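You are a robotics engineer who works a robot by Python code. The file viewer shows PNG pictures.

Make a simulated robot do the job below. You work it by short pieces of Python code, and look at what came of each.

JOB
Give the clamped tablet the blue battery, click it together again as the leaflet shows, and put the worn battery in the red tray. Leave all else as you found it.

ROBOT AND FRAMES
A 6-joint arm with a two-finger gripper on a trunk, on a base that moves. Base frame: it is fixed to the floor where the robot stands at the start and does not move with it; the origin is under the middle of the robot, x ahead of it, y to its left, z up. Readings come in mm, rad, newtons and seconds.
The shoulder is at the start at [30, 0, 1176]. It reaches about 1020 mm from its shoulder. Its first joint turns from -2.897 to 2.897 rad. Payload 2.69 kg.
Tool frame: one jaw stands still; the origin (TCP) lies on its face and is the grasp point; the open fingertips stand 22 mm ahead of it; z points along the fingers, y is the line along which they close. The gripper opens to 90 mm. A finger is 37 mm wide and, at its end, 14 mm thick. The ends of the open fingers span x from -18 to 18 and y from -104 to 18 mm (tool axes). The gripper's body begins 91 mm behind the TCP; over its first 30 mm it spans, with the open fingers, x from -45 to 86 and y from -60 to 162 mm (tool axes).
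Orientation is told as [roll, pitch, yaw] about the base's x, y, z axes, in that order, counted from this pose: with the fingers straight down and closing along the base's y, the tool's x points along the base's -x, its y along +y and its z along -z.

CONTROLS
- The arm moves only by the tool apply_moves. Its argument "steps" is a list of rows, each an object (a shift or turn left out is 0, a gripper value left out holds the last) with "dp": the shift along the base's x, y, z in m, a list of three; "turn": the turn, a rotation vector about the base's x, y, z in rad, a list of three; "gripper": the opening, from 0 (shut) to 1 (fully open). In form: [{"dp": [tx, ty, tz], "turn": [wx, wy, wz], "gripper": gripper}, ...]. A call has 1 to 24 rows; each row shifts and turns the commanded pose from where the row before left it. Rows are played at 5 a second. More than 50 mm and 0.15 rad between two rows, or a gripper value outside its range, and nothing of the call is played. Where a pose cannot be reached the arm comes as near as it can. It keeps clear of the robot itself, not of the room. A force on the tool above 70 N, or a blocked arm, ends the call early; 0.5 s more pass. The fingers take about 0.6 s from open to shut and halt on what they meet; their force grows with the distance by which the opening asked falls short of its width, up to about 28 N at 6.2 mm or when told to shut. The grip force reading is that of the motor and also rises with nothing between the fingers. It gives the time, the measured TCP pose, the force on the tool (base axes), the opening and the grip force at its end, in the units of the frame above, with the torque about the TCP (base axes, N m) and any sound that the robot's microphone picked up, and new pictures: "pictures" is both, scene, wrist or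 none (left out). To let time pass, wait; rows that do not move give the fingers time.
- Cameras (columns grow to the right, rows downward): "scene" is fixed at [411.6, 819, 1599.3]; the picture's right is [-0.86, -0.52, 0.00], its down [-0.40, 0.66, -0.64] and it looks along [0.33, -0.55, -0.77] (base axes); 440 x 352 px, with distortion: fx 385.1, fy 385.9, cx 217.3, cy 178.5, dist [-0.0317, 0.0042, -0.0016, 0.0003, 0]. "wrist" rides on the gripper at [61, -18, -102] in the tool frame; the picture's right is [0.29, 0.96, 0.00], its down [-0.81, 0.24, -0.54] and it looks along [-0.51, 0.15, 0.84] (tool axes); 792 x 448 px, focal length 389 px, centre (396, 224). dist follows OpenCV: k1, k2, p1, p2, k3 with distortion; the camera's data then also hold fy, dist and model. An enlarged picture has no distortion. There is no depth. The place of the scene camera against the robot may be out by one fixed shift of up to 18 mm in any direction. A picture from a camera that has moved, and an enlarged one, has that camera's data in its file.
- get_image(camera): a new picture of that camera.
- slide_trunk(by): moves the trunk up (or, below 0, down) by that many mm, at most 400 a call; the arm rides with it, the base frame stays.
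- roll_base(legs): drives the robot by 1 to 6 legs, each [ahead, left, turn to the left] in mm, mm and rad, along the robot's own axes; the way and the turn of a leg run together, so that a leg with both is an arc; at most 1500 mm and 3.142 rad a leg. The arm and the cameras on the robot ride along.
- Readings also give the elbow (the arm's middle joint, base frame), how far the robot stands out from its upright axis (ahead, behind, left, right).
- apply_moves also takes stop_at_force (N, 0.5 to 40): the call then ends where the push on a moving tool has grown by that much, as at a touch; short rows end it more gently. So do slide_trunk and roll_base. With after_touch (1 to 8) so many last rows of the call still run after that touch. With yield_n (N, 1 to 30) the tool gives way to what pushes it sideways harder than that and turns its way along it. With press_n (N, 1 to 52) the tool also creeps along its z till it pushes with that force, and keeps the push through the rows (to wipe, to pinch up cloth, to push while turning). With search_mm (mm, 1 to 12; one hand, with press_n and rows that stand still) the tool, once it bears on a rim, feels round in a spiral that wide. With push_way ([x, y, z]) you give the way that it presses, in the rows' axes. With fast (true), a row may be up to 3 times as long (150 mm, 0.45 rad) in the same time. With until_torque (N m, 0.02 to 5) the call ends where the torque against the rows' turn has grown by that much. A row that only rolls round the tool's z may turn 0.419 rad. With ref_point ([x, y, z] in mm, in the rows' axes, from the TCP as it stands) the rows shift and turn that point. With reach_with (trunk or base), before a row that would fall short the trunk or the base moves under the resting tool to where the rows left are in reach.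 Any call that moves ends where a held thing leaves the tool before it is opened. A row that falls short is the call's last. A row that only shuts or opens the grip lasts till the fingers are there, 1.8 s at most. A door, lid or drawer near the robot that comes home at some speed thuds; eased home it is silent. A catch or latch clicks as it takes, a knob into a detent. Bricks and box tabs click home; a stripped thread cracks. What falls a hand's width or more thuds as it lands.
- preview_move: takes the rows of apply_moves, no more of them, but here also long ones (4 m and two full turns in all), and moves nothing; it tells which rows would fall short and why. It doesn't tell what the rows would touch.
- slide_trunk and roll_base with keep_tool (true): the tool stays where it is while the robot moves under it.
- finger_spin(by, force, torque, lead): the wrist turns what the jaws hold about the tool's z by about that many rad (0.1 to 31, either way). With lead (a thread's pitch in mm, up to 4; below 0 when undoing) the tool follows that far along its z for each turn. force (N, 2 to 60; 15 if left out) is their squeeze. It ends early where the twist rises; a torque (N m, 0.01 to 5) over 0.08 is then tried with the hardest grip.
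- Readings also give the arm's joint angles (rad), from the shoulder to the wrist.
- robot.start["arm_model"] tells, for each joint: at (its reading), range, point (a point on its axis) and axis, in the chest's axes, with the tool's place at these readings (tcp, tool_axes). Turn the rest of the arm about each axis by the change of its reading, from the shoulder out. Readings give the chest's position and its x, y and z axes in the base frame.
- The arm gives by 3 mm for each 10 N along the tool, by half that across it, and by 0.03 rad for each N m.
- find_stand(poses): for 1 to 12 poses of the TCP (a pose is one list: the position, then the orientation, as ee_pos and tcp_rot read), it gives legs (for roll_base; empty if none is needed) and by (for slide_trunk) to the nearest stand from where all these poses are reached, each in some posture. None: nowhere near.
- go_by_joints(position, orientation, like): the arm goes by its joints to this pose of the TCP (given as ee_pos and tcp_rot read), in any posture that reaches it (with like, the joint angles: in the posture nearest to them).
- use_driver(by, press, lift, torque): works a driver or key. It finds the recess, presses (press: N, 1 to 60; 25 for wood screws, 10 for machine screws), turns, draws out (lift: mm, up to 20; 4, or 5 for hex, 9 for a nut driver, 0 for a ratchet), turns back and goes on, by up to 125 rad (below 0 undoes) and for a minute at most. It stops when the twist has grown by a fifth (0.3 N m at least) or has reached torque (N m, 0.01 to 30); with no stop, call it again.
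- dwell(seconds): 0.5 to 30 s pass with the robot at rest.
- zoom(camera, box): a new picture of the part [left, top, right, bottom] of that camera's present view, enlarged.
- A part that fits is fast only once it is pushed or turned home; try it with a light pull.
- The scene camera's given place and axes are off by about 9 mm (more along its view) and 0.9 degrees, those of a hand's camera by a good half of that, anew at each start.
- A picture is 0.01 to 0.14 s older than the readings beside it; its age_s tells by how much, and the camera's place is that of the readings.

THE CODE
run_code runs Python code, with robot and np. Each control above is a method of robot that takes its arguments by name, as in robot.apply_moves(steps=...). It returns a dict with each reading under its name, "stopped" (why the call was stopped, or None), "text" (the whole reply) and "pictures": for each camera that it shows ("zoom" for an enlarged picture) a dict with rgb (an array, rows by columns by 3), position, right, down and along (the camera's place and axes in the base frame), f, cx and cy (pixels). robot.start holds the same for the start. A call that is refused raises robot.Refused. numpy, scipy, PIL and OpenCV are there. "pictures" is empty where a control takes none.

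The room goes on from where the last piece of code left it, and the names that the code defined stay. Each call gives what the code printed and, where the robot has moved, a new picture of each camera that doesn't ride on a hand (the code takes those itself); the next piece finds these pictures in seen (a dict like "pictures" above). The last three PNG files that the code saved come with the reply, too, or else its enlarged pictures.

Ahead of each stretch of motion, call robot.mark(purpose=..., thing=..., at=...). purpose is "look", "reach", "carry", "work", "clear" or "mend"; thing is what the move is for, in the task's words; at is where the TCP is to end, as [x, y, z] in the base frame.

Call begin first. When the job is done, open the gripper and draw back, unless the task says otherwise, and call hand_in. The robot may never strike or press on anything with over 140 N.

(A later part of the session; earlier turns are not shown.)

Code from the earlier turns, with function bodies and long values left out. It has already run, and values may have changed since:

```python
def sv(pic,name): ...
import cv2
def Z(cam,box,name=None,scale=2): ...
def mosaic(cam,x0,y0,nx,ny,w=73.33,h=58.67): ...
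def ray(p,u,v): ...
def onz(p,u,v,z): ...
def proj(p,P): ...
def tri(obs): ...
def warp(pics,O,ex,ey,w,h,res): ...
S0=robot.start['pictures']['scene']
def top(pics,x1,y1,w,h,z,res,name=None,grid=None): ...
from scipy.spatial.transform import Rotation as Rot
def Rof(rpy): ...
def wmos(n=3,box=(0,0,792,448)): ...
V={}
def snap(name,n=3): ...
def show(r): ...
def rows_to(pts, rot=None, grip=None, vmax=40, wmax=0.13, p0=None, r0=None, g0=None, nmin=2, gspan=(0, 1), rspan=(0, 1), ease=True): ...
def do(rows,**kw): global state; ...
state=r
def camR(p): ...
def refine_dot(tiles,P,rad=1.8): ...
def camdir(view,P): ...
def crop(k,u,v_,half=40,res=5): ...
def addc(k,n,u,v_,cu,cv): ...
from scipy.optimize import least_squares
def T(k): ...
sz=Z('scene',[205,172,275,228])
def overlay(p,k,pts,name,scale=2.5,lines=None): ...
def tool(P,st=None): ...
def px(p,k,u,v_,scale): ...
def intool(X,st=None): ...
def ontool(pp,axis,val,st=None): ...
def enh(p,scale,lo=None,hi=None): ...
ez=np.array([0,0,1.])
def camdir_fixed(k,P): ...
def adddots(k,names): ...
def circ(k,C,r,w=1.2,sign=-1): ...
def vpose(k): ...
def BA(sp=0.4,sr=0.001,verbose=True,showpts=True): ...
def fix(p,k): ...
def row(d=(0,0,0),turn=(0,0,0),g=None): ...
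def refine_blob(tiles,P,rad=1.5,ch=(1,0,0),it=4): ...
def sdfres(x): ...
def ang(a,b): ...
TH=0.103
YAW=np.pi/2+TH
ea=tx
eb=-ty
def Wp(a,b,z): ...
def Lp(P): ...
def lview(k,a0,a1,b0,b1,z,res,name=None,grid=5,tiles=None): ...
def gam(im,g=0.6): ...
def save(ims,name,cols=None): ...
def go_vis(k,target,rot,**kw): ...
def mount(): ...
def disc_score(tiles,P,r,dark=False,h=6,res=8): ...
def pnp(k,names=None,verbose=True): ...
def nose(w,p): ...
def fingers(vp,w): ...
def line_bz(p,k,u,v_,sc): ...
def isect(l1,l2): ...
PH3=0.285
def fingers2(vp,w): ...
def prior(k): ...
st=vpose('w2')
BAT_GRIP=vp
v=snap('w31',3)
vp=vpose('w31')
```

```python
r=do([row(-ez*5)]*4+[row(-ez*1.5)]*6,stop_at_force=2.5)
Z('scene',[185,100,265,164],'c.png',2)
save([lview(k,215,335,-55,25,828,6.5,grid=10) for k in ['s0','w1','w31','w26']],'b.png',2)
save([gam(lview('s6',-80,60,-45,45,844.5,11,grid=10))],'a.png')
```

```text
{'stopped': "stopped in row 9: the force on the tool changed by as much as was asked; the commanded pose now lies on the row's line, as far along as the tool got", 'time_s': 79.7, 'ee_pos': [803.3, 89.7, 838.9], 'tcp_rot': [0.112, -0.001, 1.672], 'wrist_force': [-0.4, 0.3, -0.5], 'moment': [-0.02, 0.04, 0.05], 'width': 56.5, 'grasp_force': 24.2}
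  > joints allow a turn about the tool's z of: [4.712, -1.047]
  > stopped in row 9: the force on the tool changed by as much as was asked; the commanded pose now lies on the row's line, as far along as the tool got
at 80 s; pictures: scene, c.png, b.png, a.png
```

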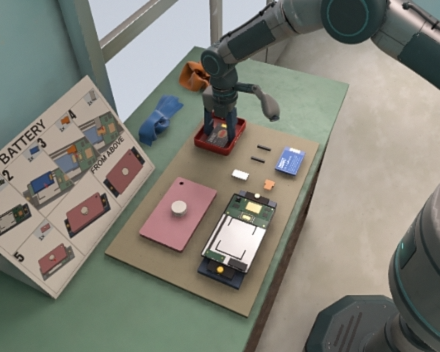

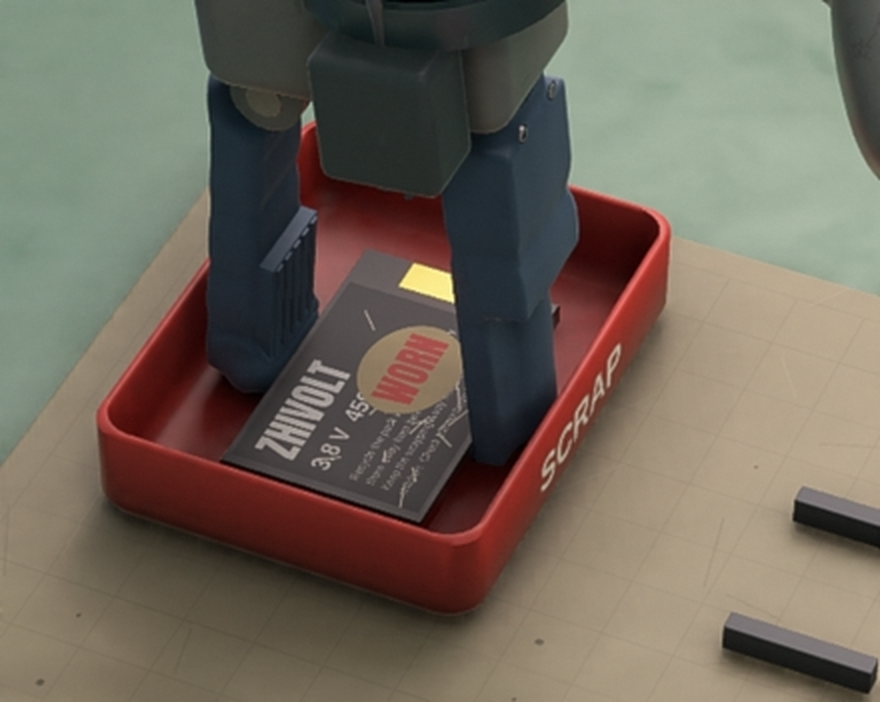

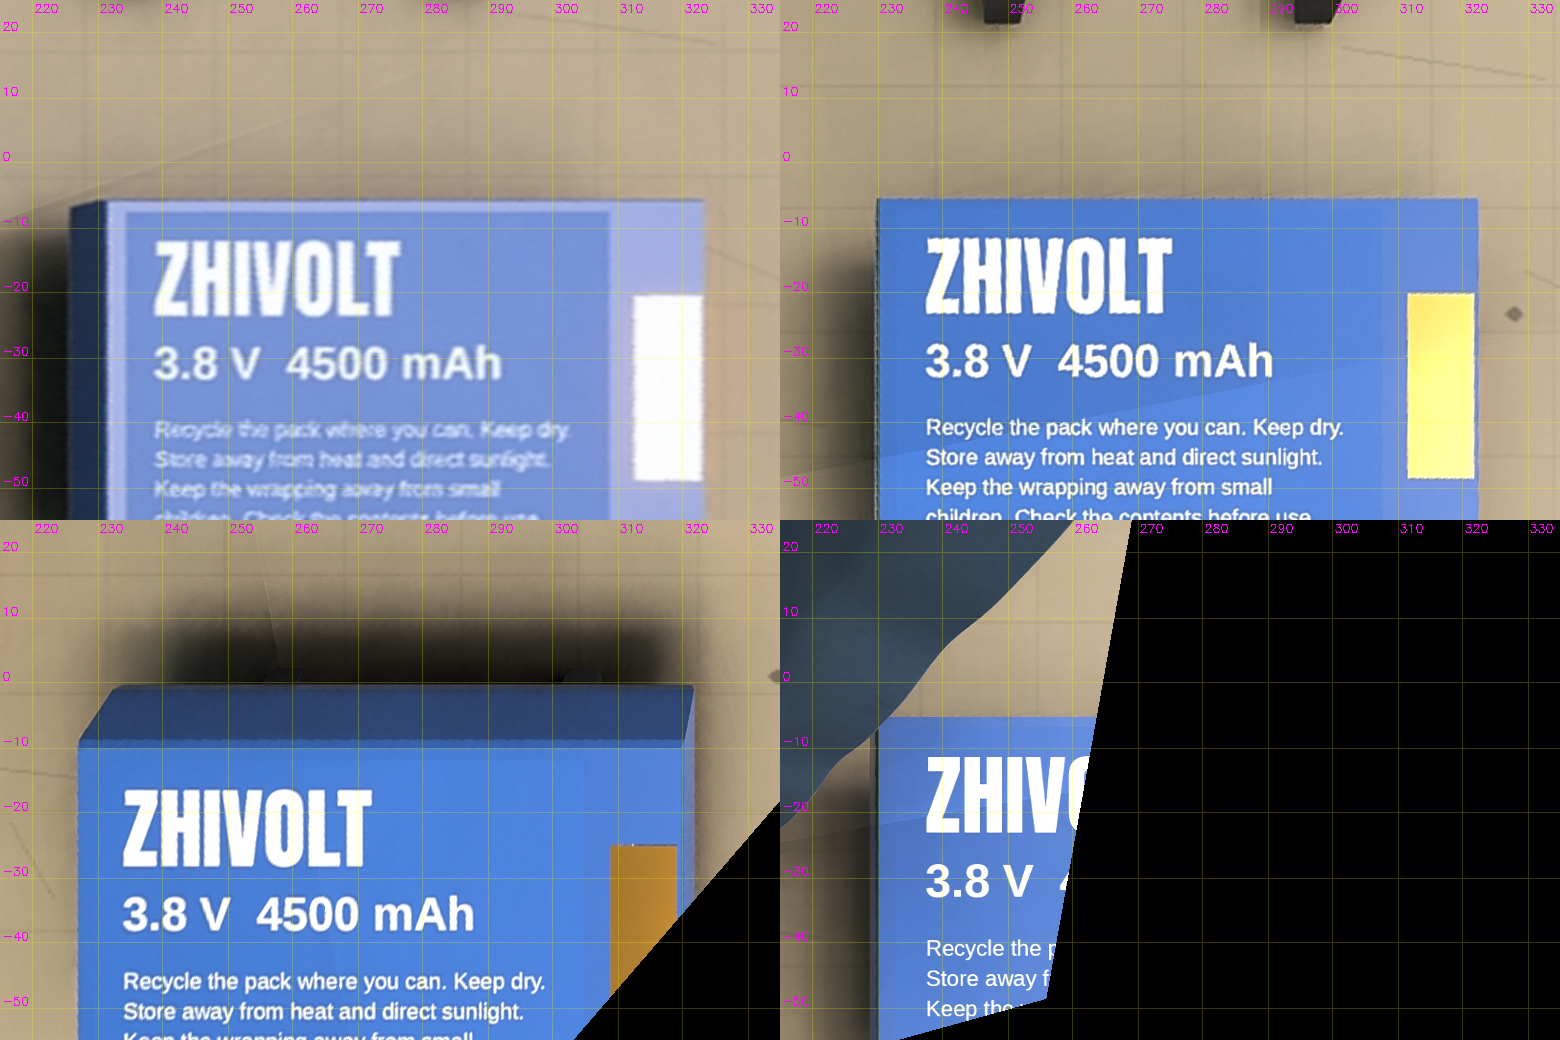

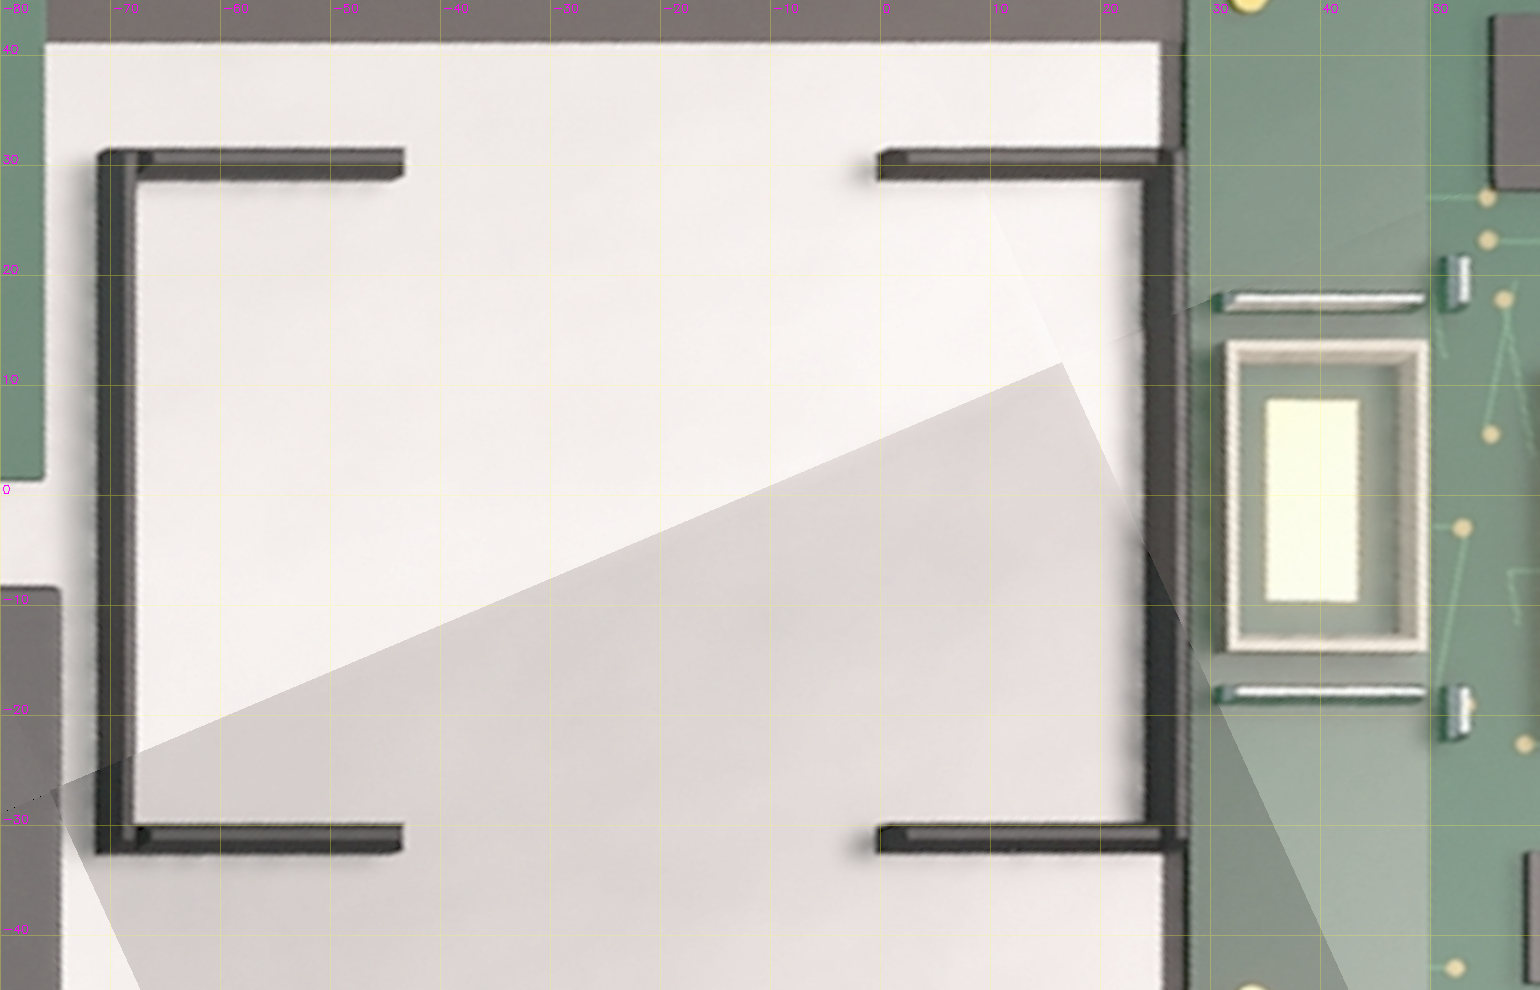

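```python
p0=np.array(state['ee_pos'])
robot.mark(purpose='clear',thing='worn battery',at=list(p0+ez*32))
r=do([row(-ez*0.8),row(g=60),row(-eb*0.7+ez*1.5),row(ez*6),row(ez*11),row(ez*14)])
robot.mark(purpose='reach',thing='blue battery',at=list(Wp(277.2,-64,853)))
r=do(rows_to([Wp(293,135,885),Wp(277.2,-64.5,880),Wp(277.2,-64.5,853)],rot=[0.112,0,YAW],grip=63,vmax=32))
v=snap('w32',4); sv(v['full'],'a.png')
try: vp=pnp('w32')
except Exception as e: print(e); vp=vpose('w32')
fingers2(vp,state['width'])
lview('w32',215,335,-80,10,829,11,'b.png',grid=10)
Z('scene',[185,90,325,202],'c.png',2.5);
```

```text
{'stopped': None, 'time_s': 81.3, 'ee_pos': [803.0, 89.2, 871.1], 'tcp_rot': [0.112, -0.001, 1.672], 'wrist_force': [-1.3, 0.1, -0.9], 'moment': [0.03, 0.04, 0.01], 'width': 60.4, 'grasp_force': 0.0}
  > joints allow a turn about the tool's z of: [4.712, -1.047]
{'stopped': None, 'time_s': 83.7, 'ee_pos': [585.9, 85.8, 852.5], 'tcp_rot': [0.106, 0.001, 1.671], 'wrist_force': [-0.1, -0.3, -0.5], 'moment': [0.0, 0.01, -0.04], 'width': 63.4, 'grasp_force': 0.0}
  > joints allow a turn about the tool's z of: [4.712, -1.047]
w32 2 ['d12', 'd19'] rms 0.104 dev [ 0.38 -0.33 -0.22 -0.13  0.25 -0.15] 
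  TCP local [276.4  -62.73 853.24] rot [106.19   0.49  -2.26] read [275.84 -62.08 852.5 ]
  w 63.4 tip edge [259.4  -64.58 833.62] [291.4  -64.66 833.64] nose c [275.57   8.95 840.76] ridge c [275.56   4.28 839.63]
at 84 s; pictures: scene, a.png, b.png, c.png
```

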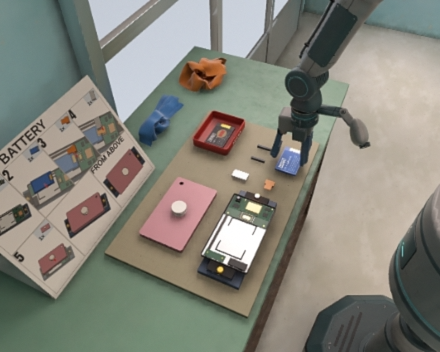

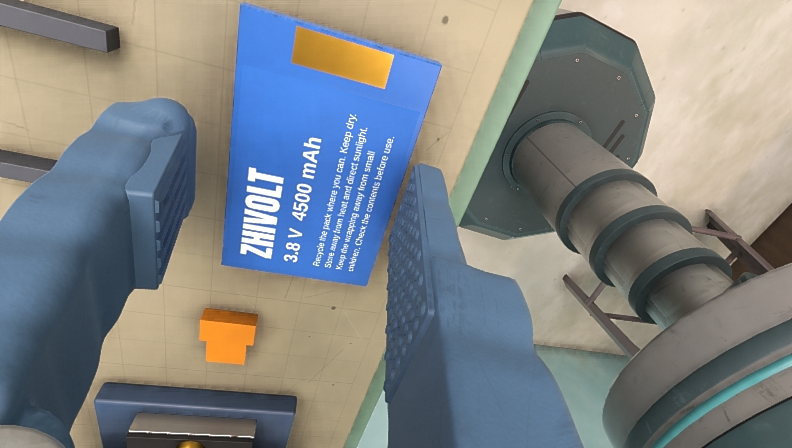

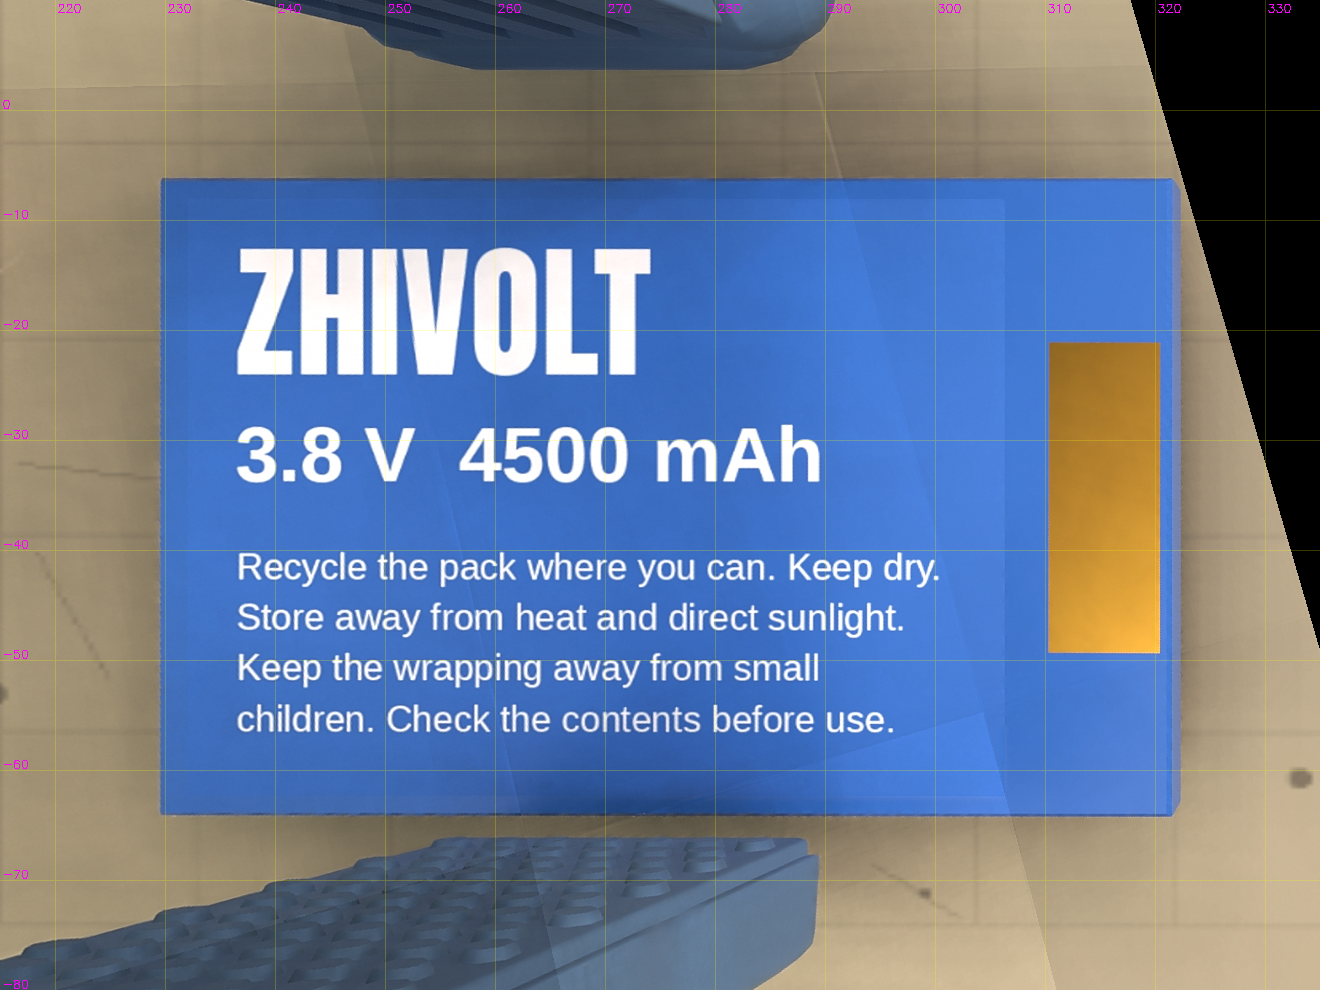

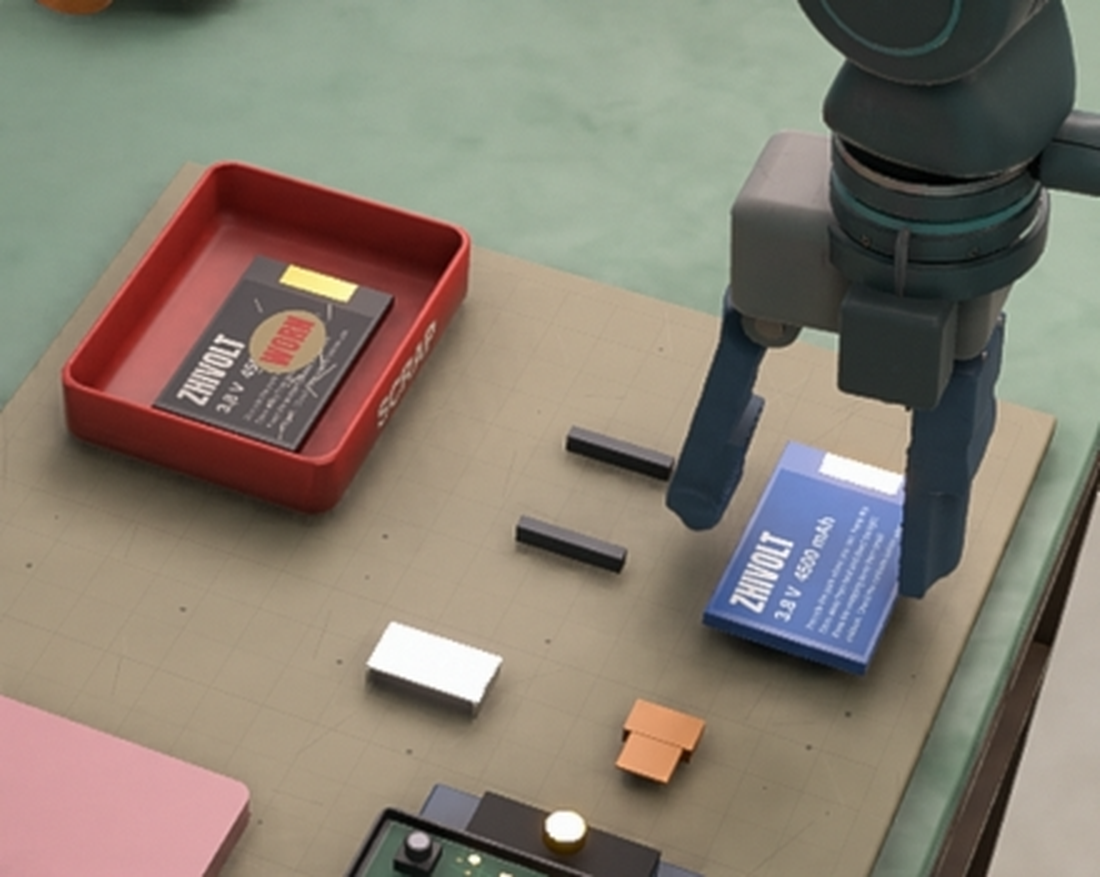

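```python
robot.mark(purpose='reach',thing='blue battery',at=list(Wp(276.8,-63.2,842.6)))
r=do([row(ea*0.4-eb*0.5-ez*2.5,-ea*0.004+ez*0.002),row(-ez*3.2,g=60.3),row(-ez*2.5),row(-ez*1.6),row(-ez*0.9)],stop_at_force=3)
v=snap('w33',3)
# pose of a battery from its print, against the worn one as it lay in the bay (w27)
REFB=lview('w27',-66,27,-29,29,848,8,grid=None)
def planar_pose(k,ref,ref_org,res,patches,guess,z0,search=3,feat=lambda im:im[...,0].astype(np.float32),tilt_sd=0.003,verbose=True):
    # guess: (da,db,dz) of the thing against the reference; returns da,db,dz,rot(a,b,z) about ref centre
    c=Lp(fix(V[k]['full'],k)['position']); X=[];Y=[]
    for (a0,a1,b0,b1) in patches:
        t=feat(ref[int((ref_org[1]-b1)*res):int((ref_org[1]-b0)*res),int((a0-ref_org[0])*res):int((a1-ref_org[0])*res)])
        im=feat(lview(k,a0+guess[0]-search,a1+guess[0]+search+0.01,b0+guess[1]-search-0.01,b1+guess[1]+search,z0+guess[2],res,grid=None))
        s=cv2.matchTemplate(im,t,cv2.TM_CCOEFF_NORMED); j,i=np.unravel_index(s.argmax(),s.shape)
        if s.max()<0.6 or min(i,j)==0 or j==s.shape[0]-1 or i==s.shape[1]-1: continue
        di=0.5*(s[j,i-1]-s[j,i+1])/(s[j,i-1]-2*s[j,i]+s[j,i+1]);dj=0.5*(s[j-1,i]-s[j+1,i])/(s[j-1,i]-2*s[j,i]+s[j+1,i])
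        m=np.array([(a0+a1)/2,(b0+b1)/2,z0]);X.append(m);Y.append(m+guess+[(i+di)/res-search,search-(j+dj)/res,0])
    X=np.array(X);Y=np.array(Y);cen=np.array([ref_org[0]+ref.shape[1]/res/2,ref_org[1]-ref.shape[0]/res/2,z0])
    def rs(x):
        Q=Rot.from_rotvec(x[3:]).apply(X-cen)+cen+x[:3]; Q=c+(Q-c)*((Y[:,2]-c[2])/(Q[:,2]-c[2]))[:,None]
        return np.r_[((Q-Y)[:,:2]/0.05).ravel(),x[3:5]/tilt_sd]
    s=least_squares(rs,np.r_[guess,0,0,0])
    if verbose: print('  thing shift',s.x[:3],'rot mrad',s.x[3:]*1000,'n',len(X),'rms',np.std(s.fun[:-2])*0.05)
    return s.x
BP=[(-61,-48,9,24),(-46,-35,9,24),(-33,-19,12,24),(-46,-35,0,8),(13,18,11,16),(13,18,-16,-11),(23,26.5,11,16),(23,26.5,-16,-11),(-12,3,-23,-17),(-60,-52,-18,-4)]
try: vp=pnp('w33')
except Exception as e: print(e); vp=vpose('w33')
x=planar_pose('w33',REFB,(-66,29),8,BP,np.array([295.1,-35.2,-18.6]),848)
print('TCP rel (bay coords)',Lp(vp['ee_pos'])-x[:3])
x29=planar_pose('w29',REFB,(-66,29),8,BP,np.array([0,0,0.]),848);print('old',Lp(BAT_GRIP['ee_pos'])-x29[:3])
lview('w33',215,335,-80,10,829.4,7,'b.png',grid=10);
```

```text
{'stopped': None, 'time_s': 85.1, 'ee_pos': [585.6, 84.2, 843.5], 'tcp_rot': [0.115, 0.004, 1.68], 'wrist_force': [-0.3, 0.0, -0.2], 'moment': [0.02, 0.03, -0.02], 'width': 60.4, 'grasp_force': 0.0}
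  > joints allow a turn about the tool's z of: [4.712, -1.047]
w33 2 ['d12', 'd19'] rms 0.061 dev [ 0.79 -0.33 -0.06 -0.04  0.34 -0.15] 
  TCP local [277.48 -63.55 843.17] rot [114.29   3.63   6.88] read [277.4  -62.54 843.5 ]
  thing shift [295.53 -34.99 -18.51] rot mrad [-0.53 -0.09 -0.53] n 10 rms 0.012679800004533613
TCP rel (bay coords) [-18.05 -28.56 861.69]
  thing shift [-0.52  0.28  0.01] rot mrad [ 0.31 -0.15 -0.81] n 10 rms 0.004117968759706135
old [-17.67 -27.92 861.65]
at 85 s; pictures: scene, b.png
```

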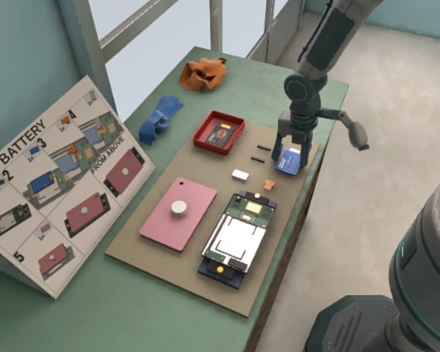

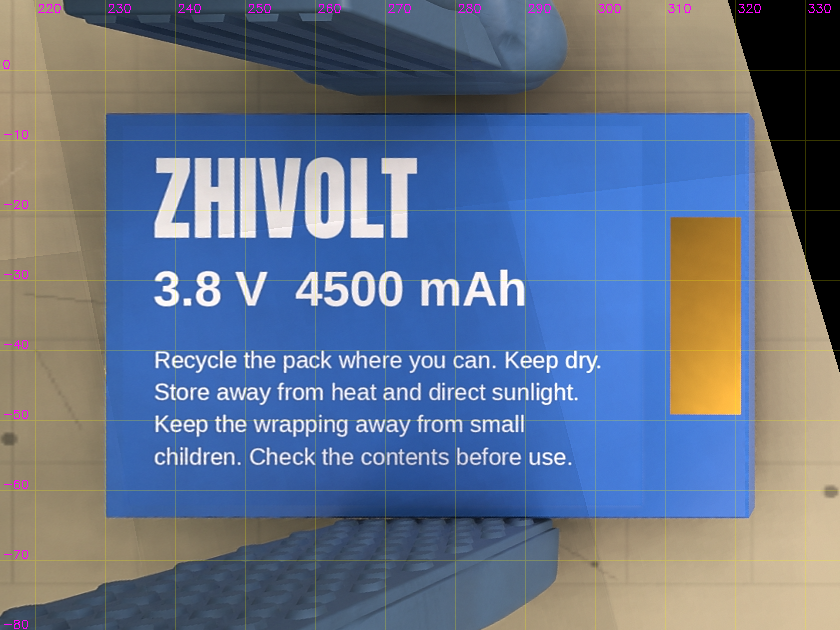

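```python
r=do([row(-ez*0.3+eb*0.2,g=57),row(g=48),row(),row()])
if 55<state['width']<58 and state['grasp_force']>18:
    robot.mark(purpose='carry',thing='blue battery',at=list(Wp(-18,-27.9,861.5)))
    r=do(rows_to([Wp(277.5,-63.4,893),Wp(-18,-27.9,893),Wp(-18,-27.9,869.5)],rot=[0.114,0.003,YAW],p0=vp['ee_pos']-ez*0.3+eb*0.2,r0=vp['tcp_rot'],vmax=30))
    v=snap('w34',4); sv(v['full'],'a.png'); vp=pnp('w34')
    x=planar_pose('w34',REFB,(-66,29),8,BP,Lp(vp['ee_pos'])-[-18,-27.9,861.4],848)
    V['s7']=dict(full=S0,tiles=mosaic('scene',200,195,2,2,w=42,h=33))
    lview('w34',-100,60,-62,62,844.5,8,'b.png',grid=10);Z('scene',[205,190,285,270],'c.png',2.5);
```

```text
{'stopped': None, 'time_s': 86.3, 'ee_pos': [585.9, 84.3, 843.4], 'tcp_rot': [0.113, 0.002, 1.68], 'wrist_force': [0.7, 0.4, 0.3], 'moment': [0.0, -0.02, -0.05], 'width': 56.6, 'grasp_force': 23.5}
  > mean force: [-0.08, 0.04, 0.8]
  > joints allow a turn about the tool's z of: [4.712, -1.047]
{'stopped': None, 'time_s': 90.6, 'ee_pos': [588.5, 382.2, 870.4], 'tcp_rot': [0.114, -0.001, 1.673], 'wrist_force': [-0.4, 0.3, -0.9], 'moment': [0.02, 0.01, 0.01], 'width': 56.6, 'grasp_force': 23.3}
  > joints allow a turn about the tool's z of: [4.363, -1.571]
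w34 2 ['p2', 'p6'] rms 0.024 dev [-0.24 -0.    0.05 -0.   -0.11  0.  ] 
  TCP local [-19.15 -30.01 870.51] rot [114.63  -1.97  -0.64] read [-18.73 -29.02 870.4 ]
  thing shift [-0.87 -2.12  9.28] rot mrad [-1.57  3.5  -4.1 ] n 10 rms 0.012277925801807008
at 91 s; pictures: scene, a.png, b.png, c.png
```

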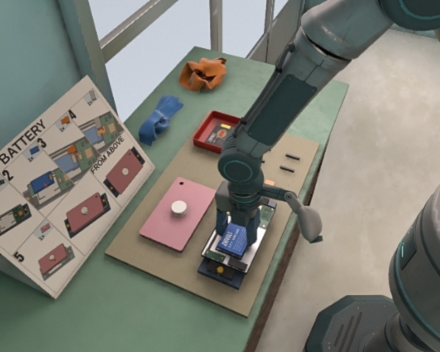

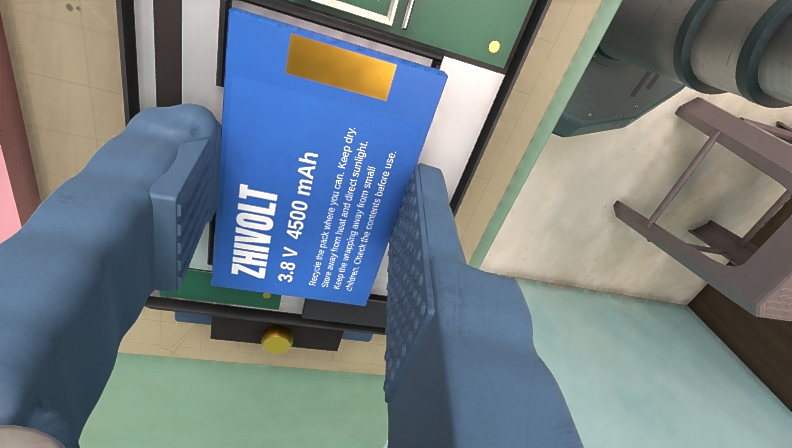

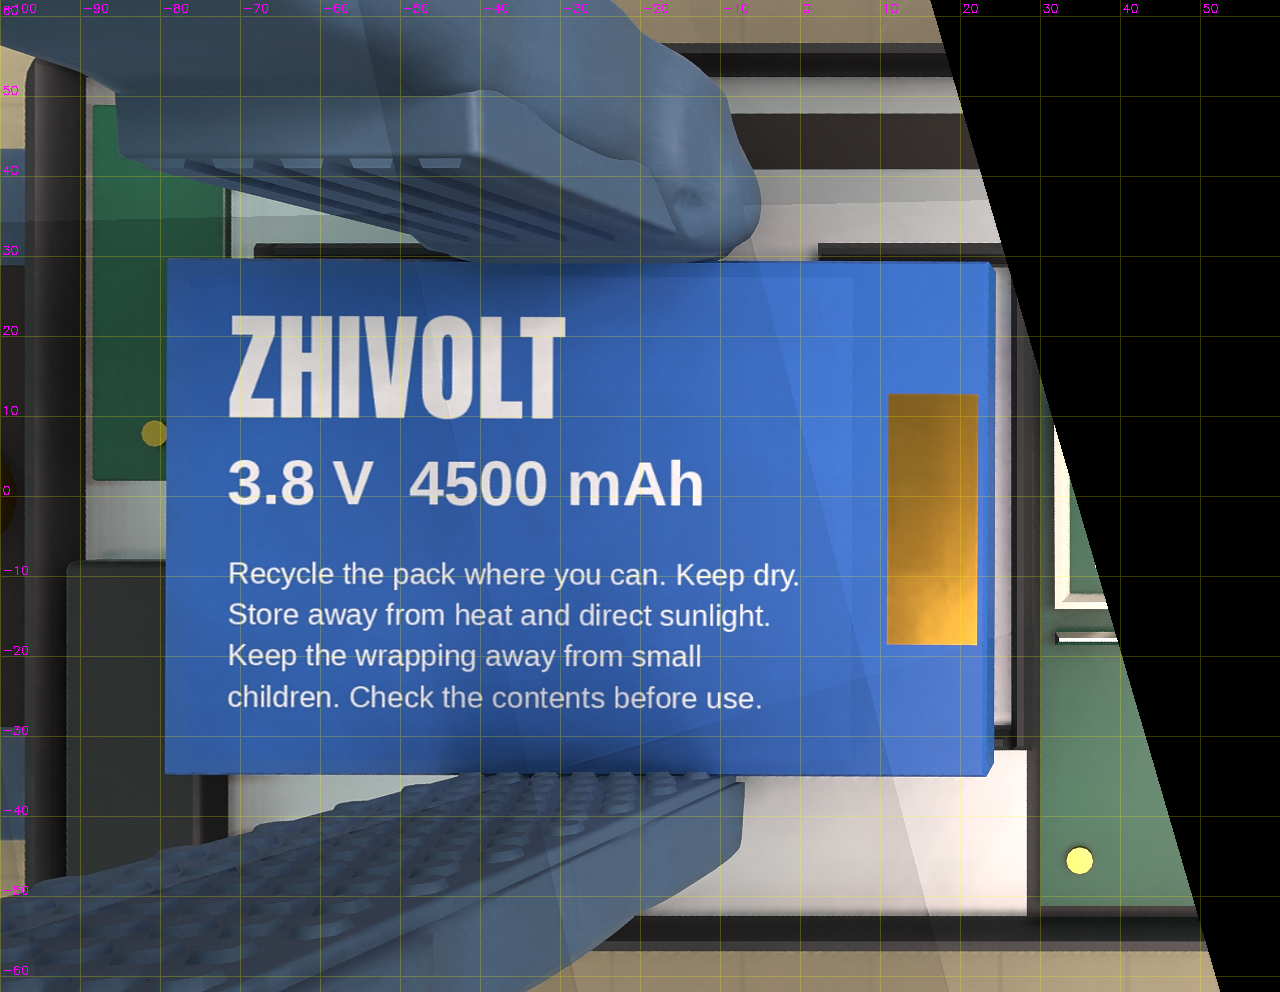

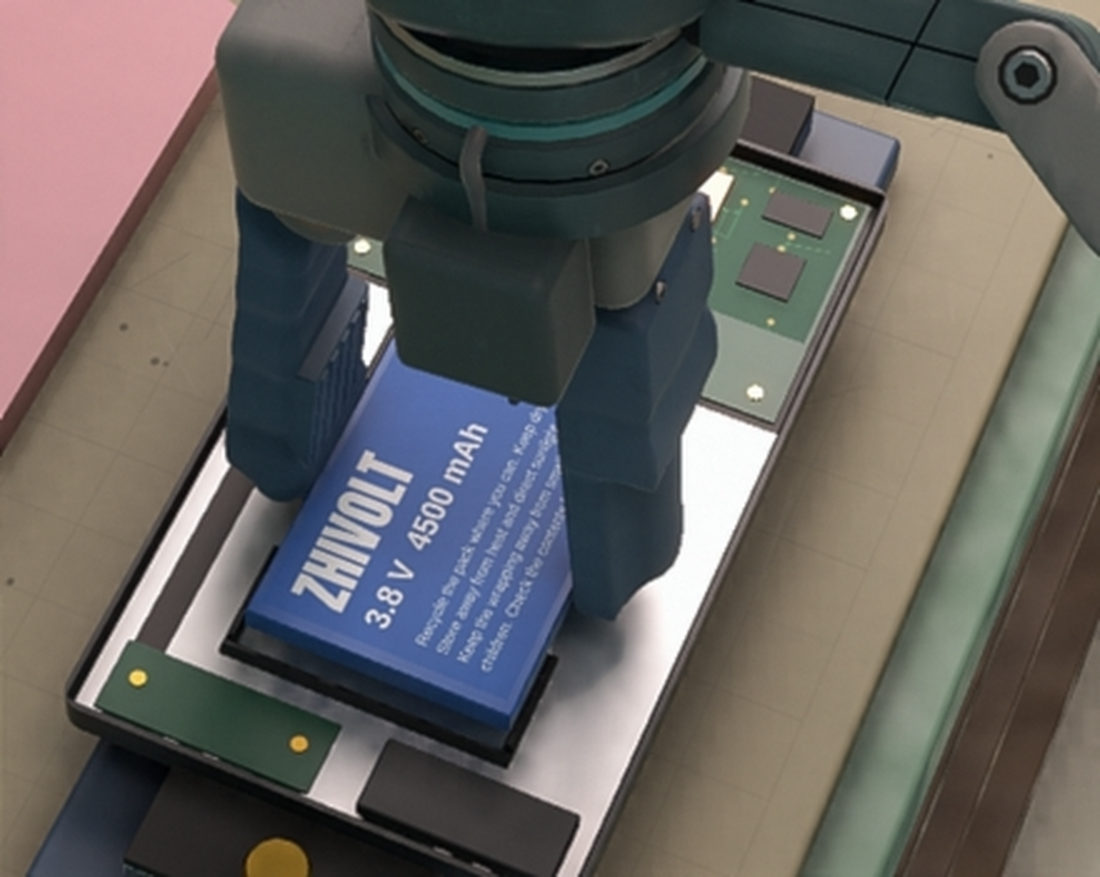

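```python
r=do([row(ea*0.5+eb*1.3-ez*1.5,ez*0.003-eb*0.003),row(ea*0.2+eb*0.8-ez*1.8),row(-ez*1.4)],stop_at_force=3)
v=snap('w35',3); vp=pnp('w35')
x=planar_pose('w35',REFB,(-66,29),8,BP,Lp(vp['ee_pos'])-[-18.3,-27.9,861.3],848)
if abs(x[0]+0.2)<1.0 and abs(x[1])<1.0:
    c=-(x[0]+0.2)*ea-x[1]*eb
    r=do([row(c*0.8-ez*0.8)]+[row(-ez*1.2)]*5,stop_at_force=3)
    v=snap('w36',3); vp=pnp('w36')
    x=planar_pose('w36',REFB,(-66,29),8,BP,Lp(vp['ee_pos'])-[-18.3,-27.9,861.3],848)
lview(list(V)[-1],-100,60,-62,62,848,7,'b.png',grid=10);Z('scene',[205,195,285,275],'c.png',2.5);
```

```text
{'stopped': None, 'time_s': 91.6, 'ee_pos': [590.5, 381.1, 864.0], 'tcp_rot': [0.11, 0.008, 1.671], 'wrist_force': [-0.1, -0.1, -1.2], 'moment': [-0.02, 0.02, -0.01], 'width': 56.6, 'grasp_force': 22.9}
  > joints allow a turn about the tool's z of: [4.363, -1.571]
w35 3 ['p1', 'p2', 'p6'] rms 0.051 dev [ 0.01  0.85 -0.35 -0.27 -0.08 -0.04] 
  TCP local [-18.91 -27.36 864.86] rot [111.28   7.29  -1.68] read [-17.43 -27.14 864.  ]
  thing shift [-0.49  0.58  3.64] rot mrad [ 0.79 -3.8  -5.17] n 10 rms 0.011308557632453708
{'stopped': "stopped in row 5: the force on the tool changed by as much as was asked; the commanded pose now lies on the row's line, as far along as the tool got", 'time_s': 93.0, 'ee_pos': [590.0, 382.8, 862.4], 'tcp_rot': [0.113, 0.009, 1.677], 'wrist_force': [-1.3, 0.1, -1.7], 'moment': [-0.06, 0.02, 0.07], 'width': 56.6, 'grasp_force': 23.8}
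  > joints allow a turn about the tool's z of: [4.363, -1.571]
  > stopped in row 5: the force on the tool changed by as much as was asked; the commanded pose now lies on the row's line, as far along as the tool got
w36 3 ['p1', 'p2', 'p6'] rms 0.056 dev [ 0.37 -0.3  -0.26  0.15  0.11  0.1 ] 
  TCP local [-18.95 -27.54 862.  ] rot [113.2    7.73   1.81] read [-19.17 -27.47 862.4 ]
  thing shift [-0.62  0.37  0.72] rot mrad [-0.45 -3.96 -1.7 ] n 10 rms 0.010793570820295858
at 93 s; pictures: scene, b.png, c.png
```

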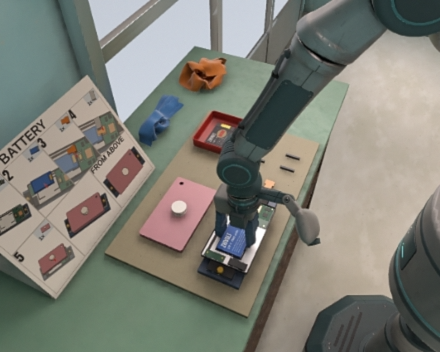

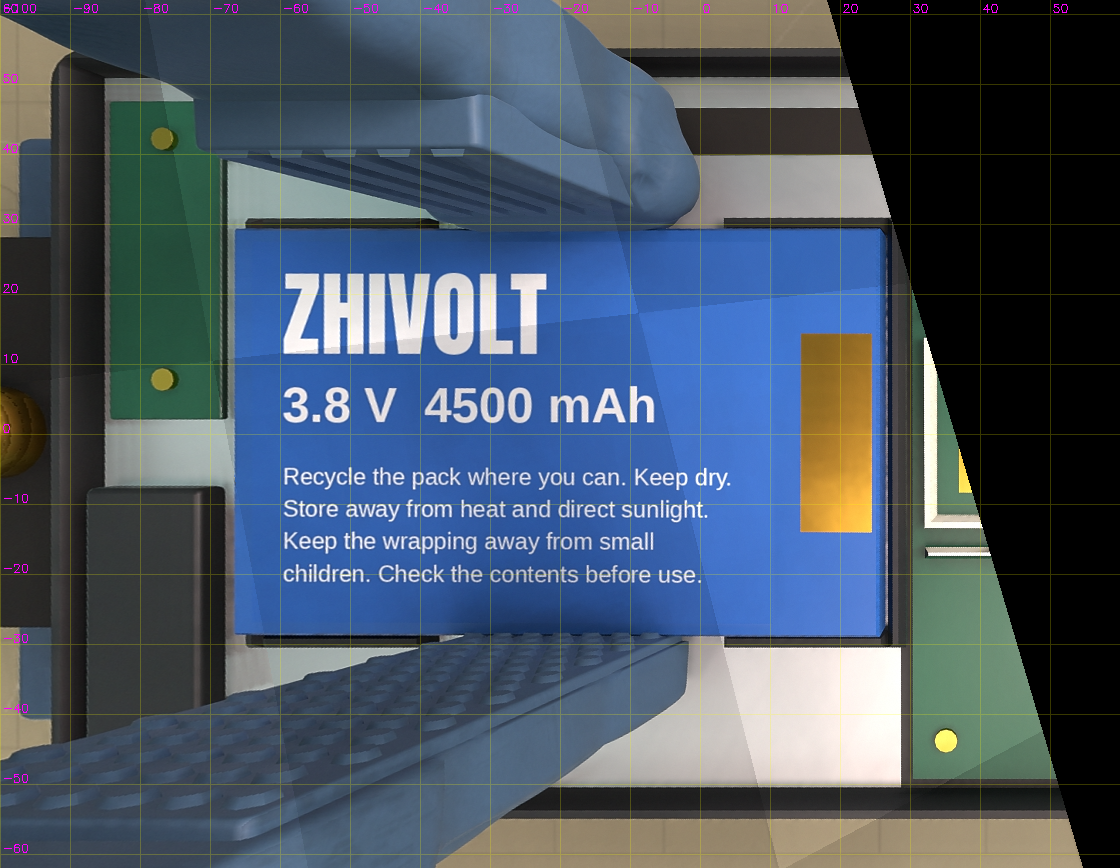

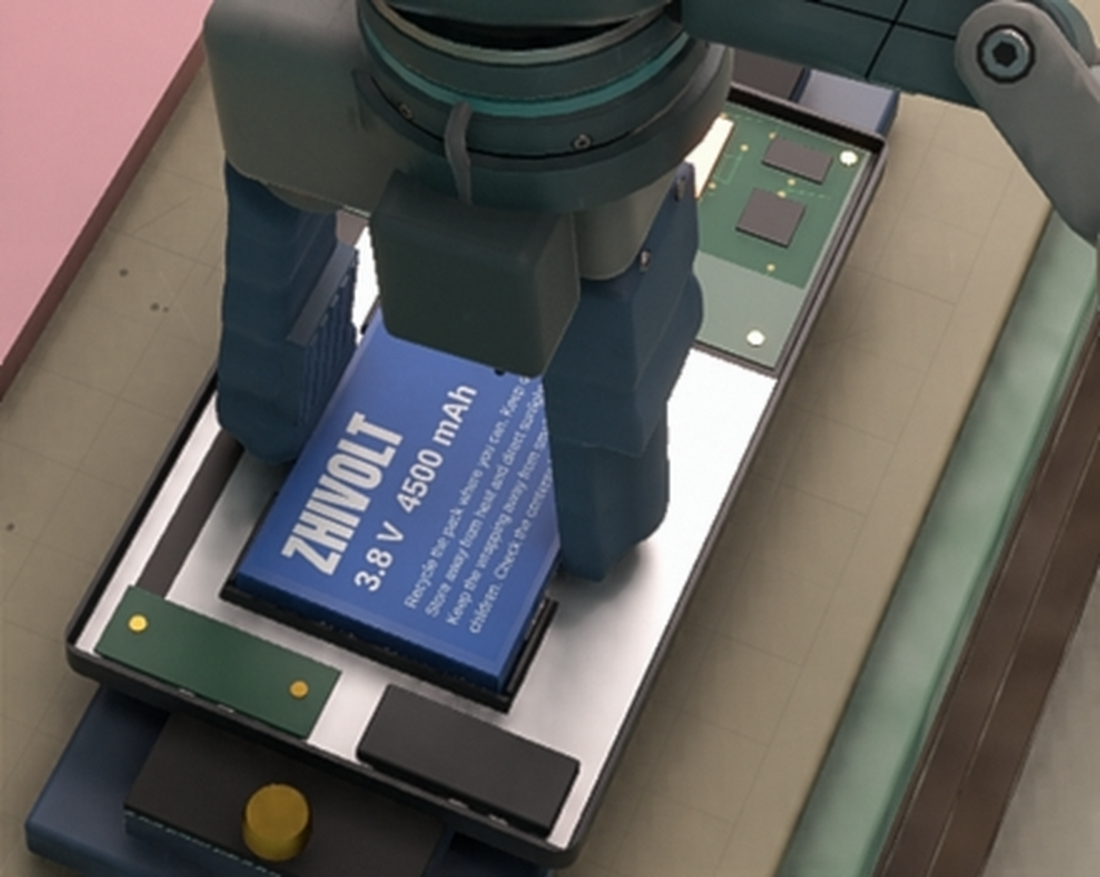

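```python
r=do([row(ea*0.4-eb*0.3-ez*0.8),row(-ez*0.8),row(-ez*0.7),row(),row()])
v=snap('w37',3); vp=pnp('w37')
x=planar_pose('w37',REFB,(-66,29),8,BP,np.zeros(3),848)
V['s8']=dict(full=S0,tiles=[Z('scene',[225,160,280,204])])
save([lview(k,145,205,-35,15,822.3,10) for k in ['w26','w32','w33']],'b.png')
```

```text
{'stopped': None, 'time_s': 94.1, 'ee_pos': [589.8, 382.3, 861.9], 'tcp_rot': [0.106, 0.005, 1.677], 'wrist_force': [-0.7, 2.6, 1.3], 'moment': [0.1, -0.13, 0.07], 'width': 56.6, 'grasp_force': 23.5}
  > mean force: [-0.67, 3.31, 2.67]
  > joints allow a turn about the tool's z of: [4.363, -1.571]
w37 3 ['p1', 'p2', 'p6'] rms 0.027 dev [ 0.34 -0.31  0.13  0.16  0.19  0.03] 
  TCP local [-18.37 -27.81 861.56] rot [106.17   5.01   3.14] read [-18.69 -27.72 861.9 ]
  thing shift [-0.11  0.19  0.51] rot mrad [ 4.2  -2.04  0.03] n 10 rms 0.013442394965649954
at 94 s; pictures: scene, b.png
```

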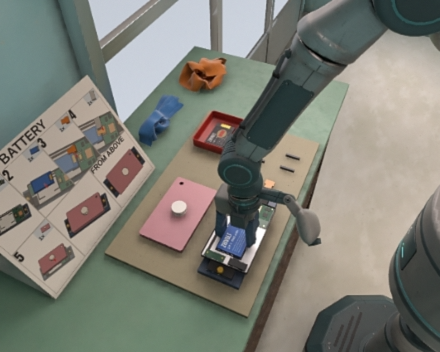

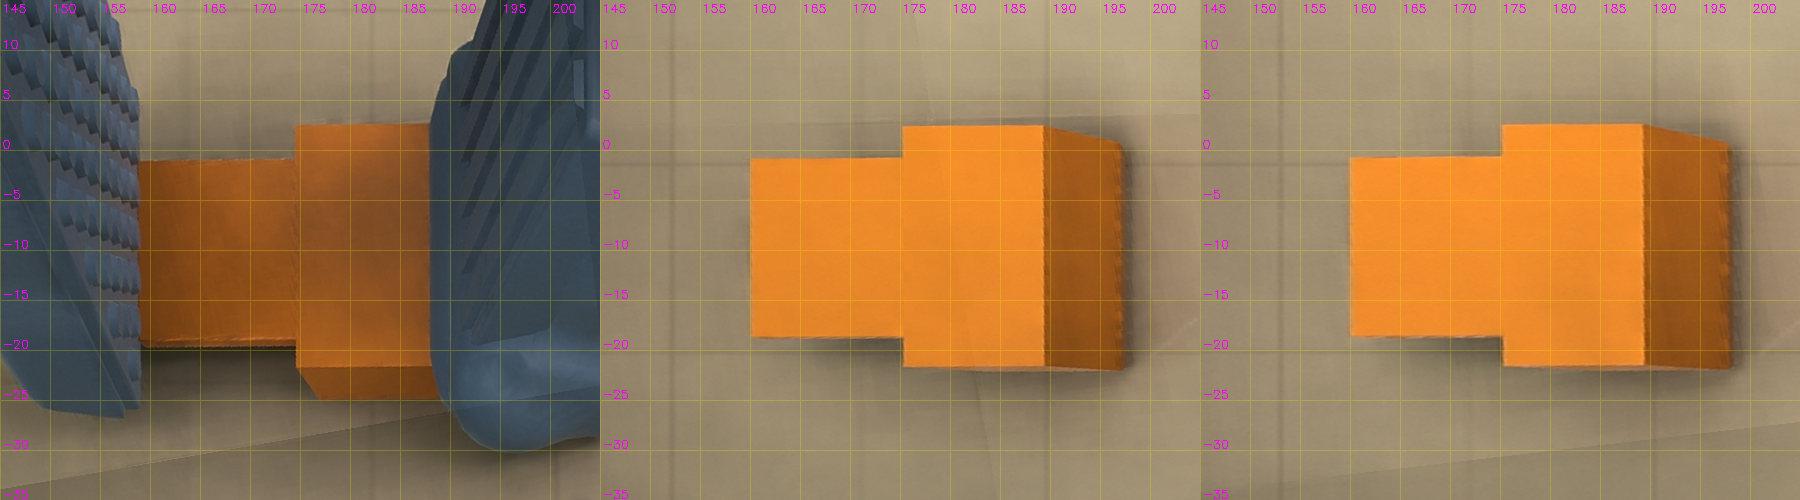

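```python
robot.mark(purpose='clear',thing='blue battery',at=list(vp['ee_pos']+ez*18))
r=do([row(ez*0.6,g=60),row(-eb*0.5-ea*0.3+ez*1.6),row(ez*4),row(ez*6),row(ez*7)])
v=snap('w38',3); vp=pnp('w38')
x=planar_pose('w38',REFB,(-66,29),8,BP,np.zeros(3),848)
if abs(x[2])<0.5:
    robot.mark(purpose='reach',thing='orange plug',at=list(Wp(163.3,-10.7,848)))
    r=do(rows_to([Wp(0,-26,900),Wp(165,-10.7,895),Wp(165,-10.7,848)],rot=[PH3,0,TH+0.004],grip=30.5,vmax=30,wmax=0.148,rspan=(0.05,0.85),gspan=(0.05,0.7)))
    v=snap('w39',4); sv(v['full'],'a.png'); vp=pnp('w39'); fingers2(vp,state['width'])
    lview('w39',145,205,-35,15,822.3,14,'b.png');Z('scene',[195,180,305,290],'c.png',2.5);
```

```text
{'stopped': None, 'time_s': 96.0, 'ee_pos': [589.5, 383.5, 880.5], 'tcp_rot': [0.108, 0.005, 1.679], 'wrist_force': [0.6, -0.4, -0.6], 'moment': [-0.02, 0.03, -0.03], 'width': 59.6, 'grasp_force': 0.0}
  > joints allow a turn about the tool's z of: [4.363, -1.571]
w38 3 ['p1', 'p2', 'p6'] rms 0.085 dev [-0.14 -1.04  0.13  0.31 -0.12  0.31] 
  TCP local [-18.56 -27.72 879.86] rot [108.9    5.03   4.02] read [-19.92 -27.89 880.5 ]
  thing shift [-0.11  0.43  0.05] rot mrad [-1.2   0.27  1.19] n 10 rms 0.006366067128917375
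{'stopped': None, 'time_s': 100.5, 'ee_pos': [626.9, 198.3, 848.4], 'tcp_rot': [0.288, -0.001, 0.102], 'wrist_force': [-0.3, 0.4, 0.4], 'moment': [0.0, 0.03, -0.03], 'width': 31.0, 'grasp_force': 0.1}
  > joints allow a turn about the tool's z of: [3.84, -2.094]
w39 21 ['p3', 'p4', 'p5', 'v1', 'v3', 'v4', 'v5', 'v8', 'v9', 'v10', 'v11', 'v12', 'v13', 'v14', 'v15', 'd9', 'd16', 'd19', 'd21', 'd7', 'p6'] rms 0.176 dev [-1.02 -1.06 -0.04 -0.19  0.08  1.42] 
  TCP local [165.74 -11.06 848.16] rot [  289.2     -1.5  -1572.41] read [168.15  -9.73 848.4 ]
  w 31.0 tip edge [160.34   5.97 829.24] [160.29 -26.03 829.19] nose c [202.   -10.09 828.56] ridge c [197.42 -10.09 830.  ]
at 100 s; pictures: scene, a.png, b.png, c.png
```

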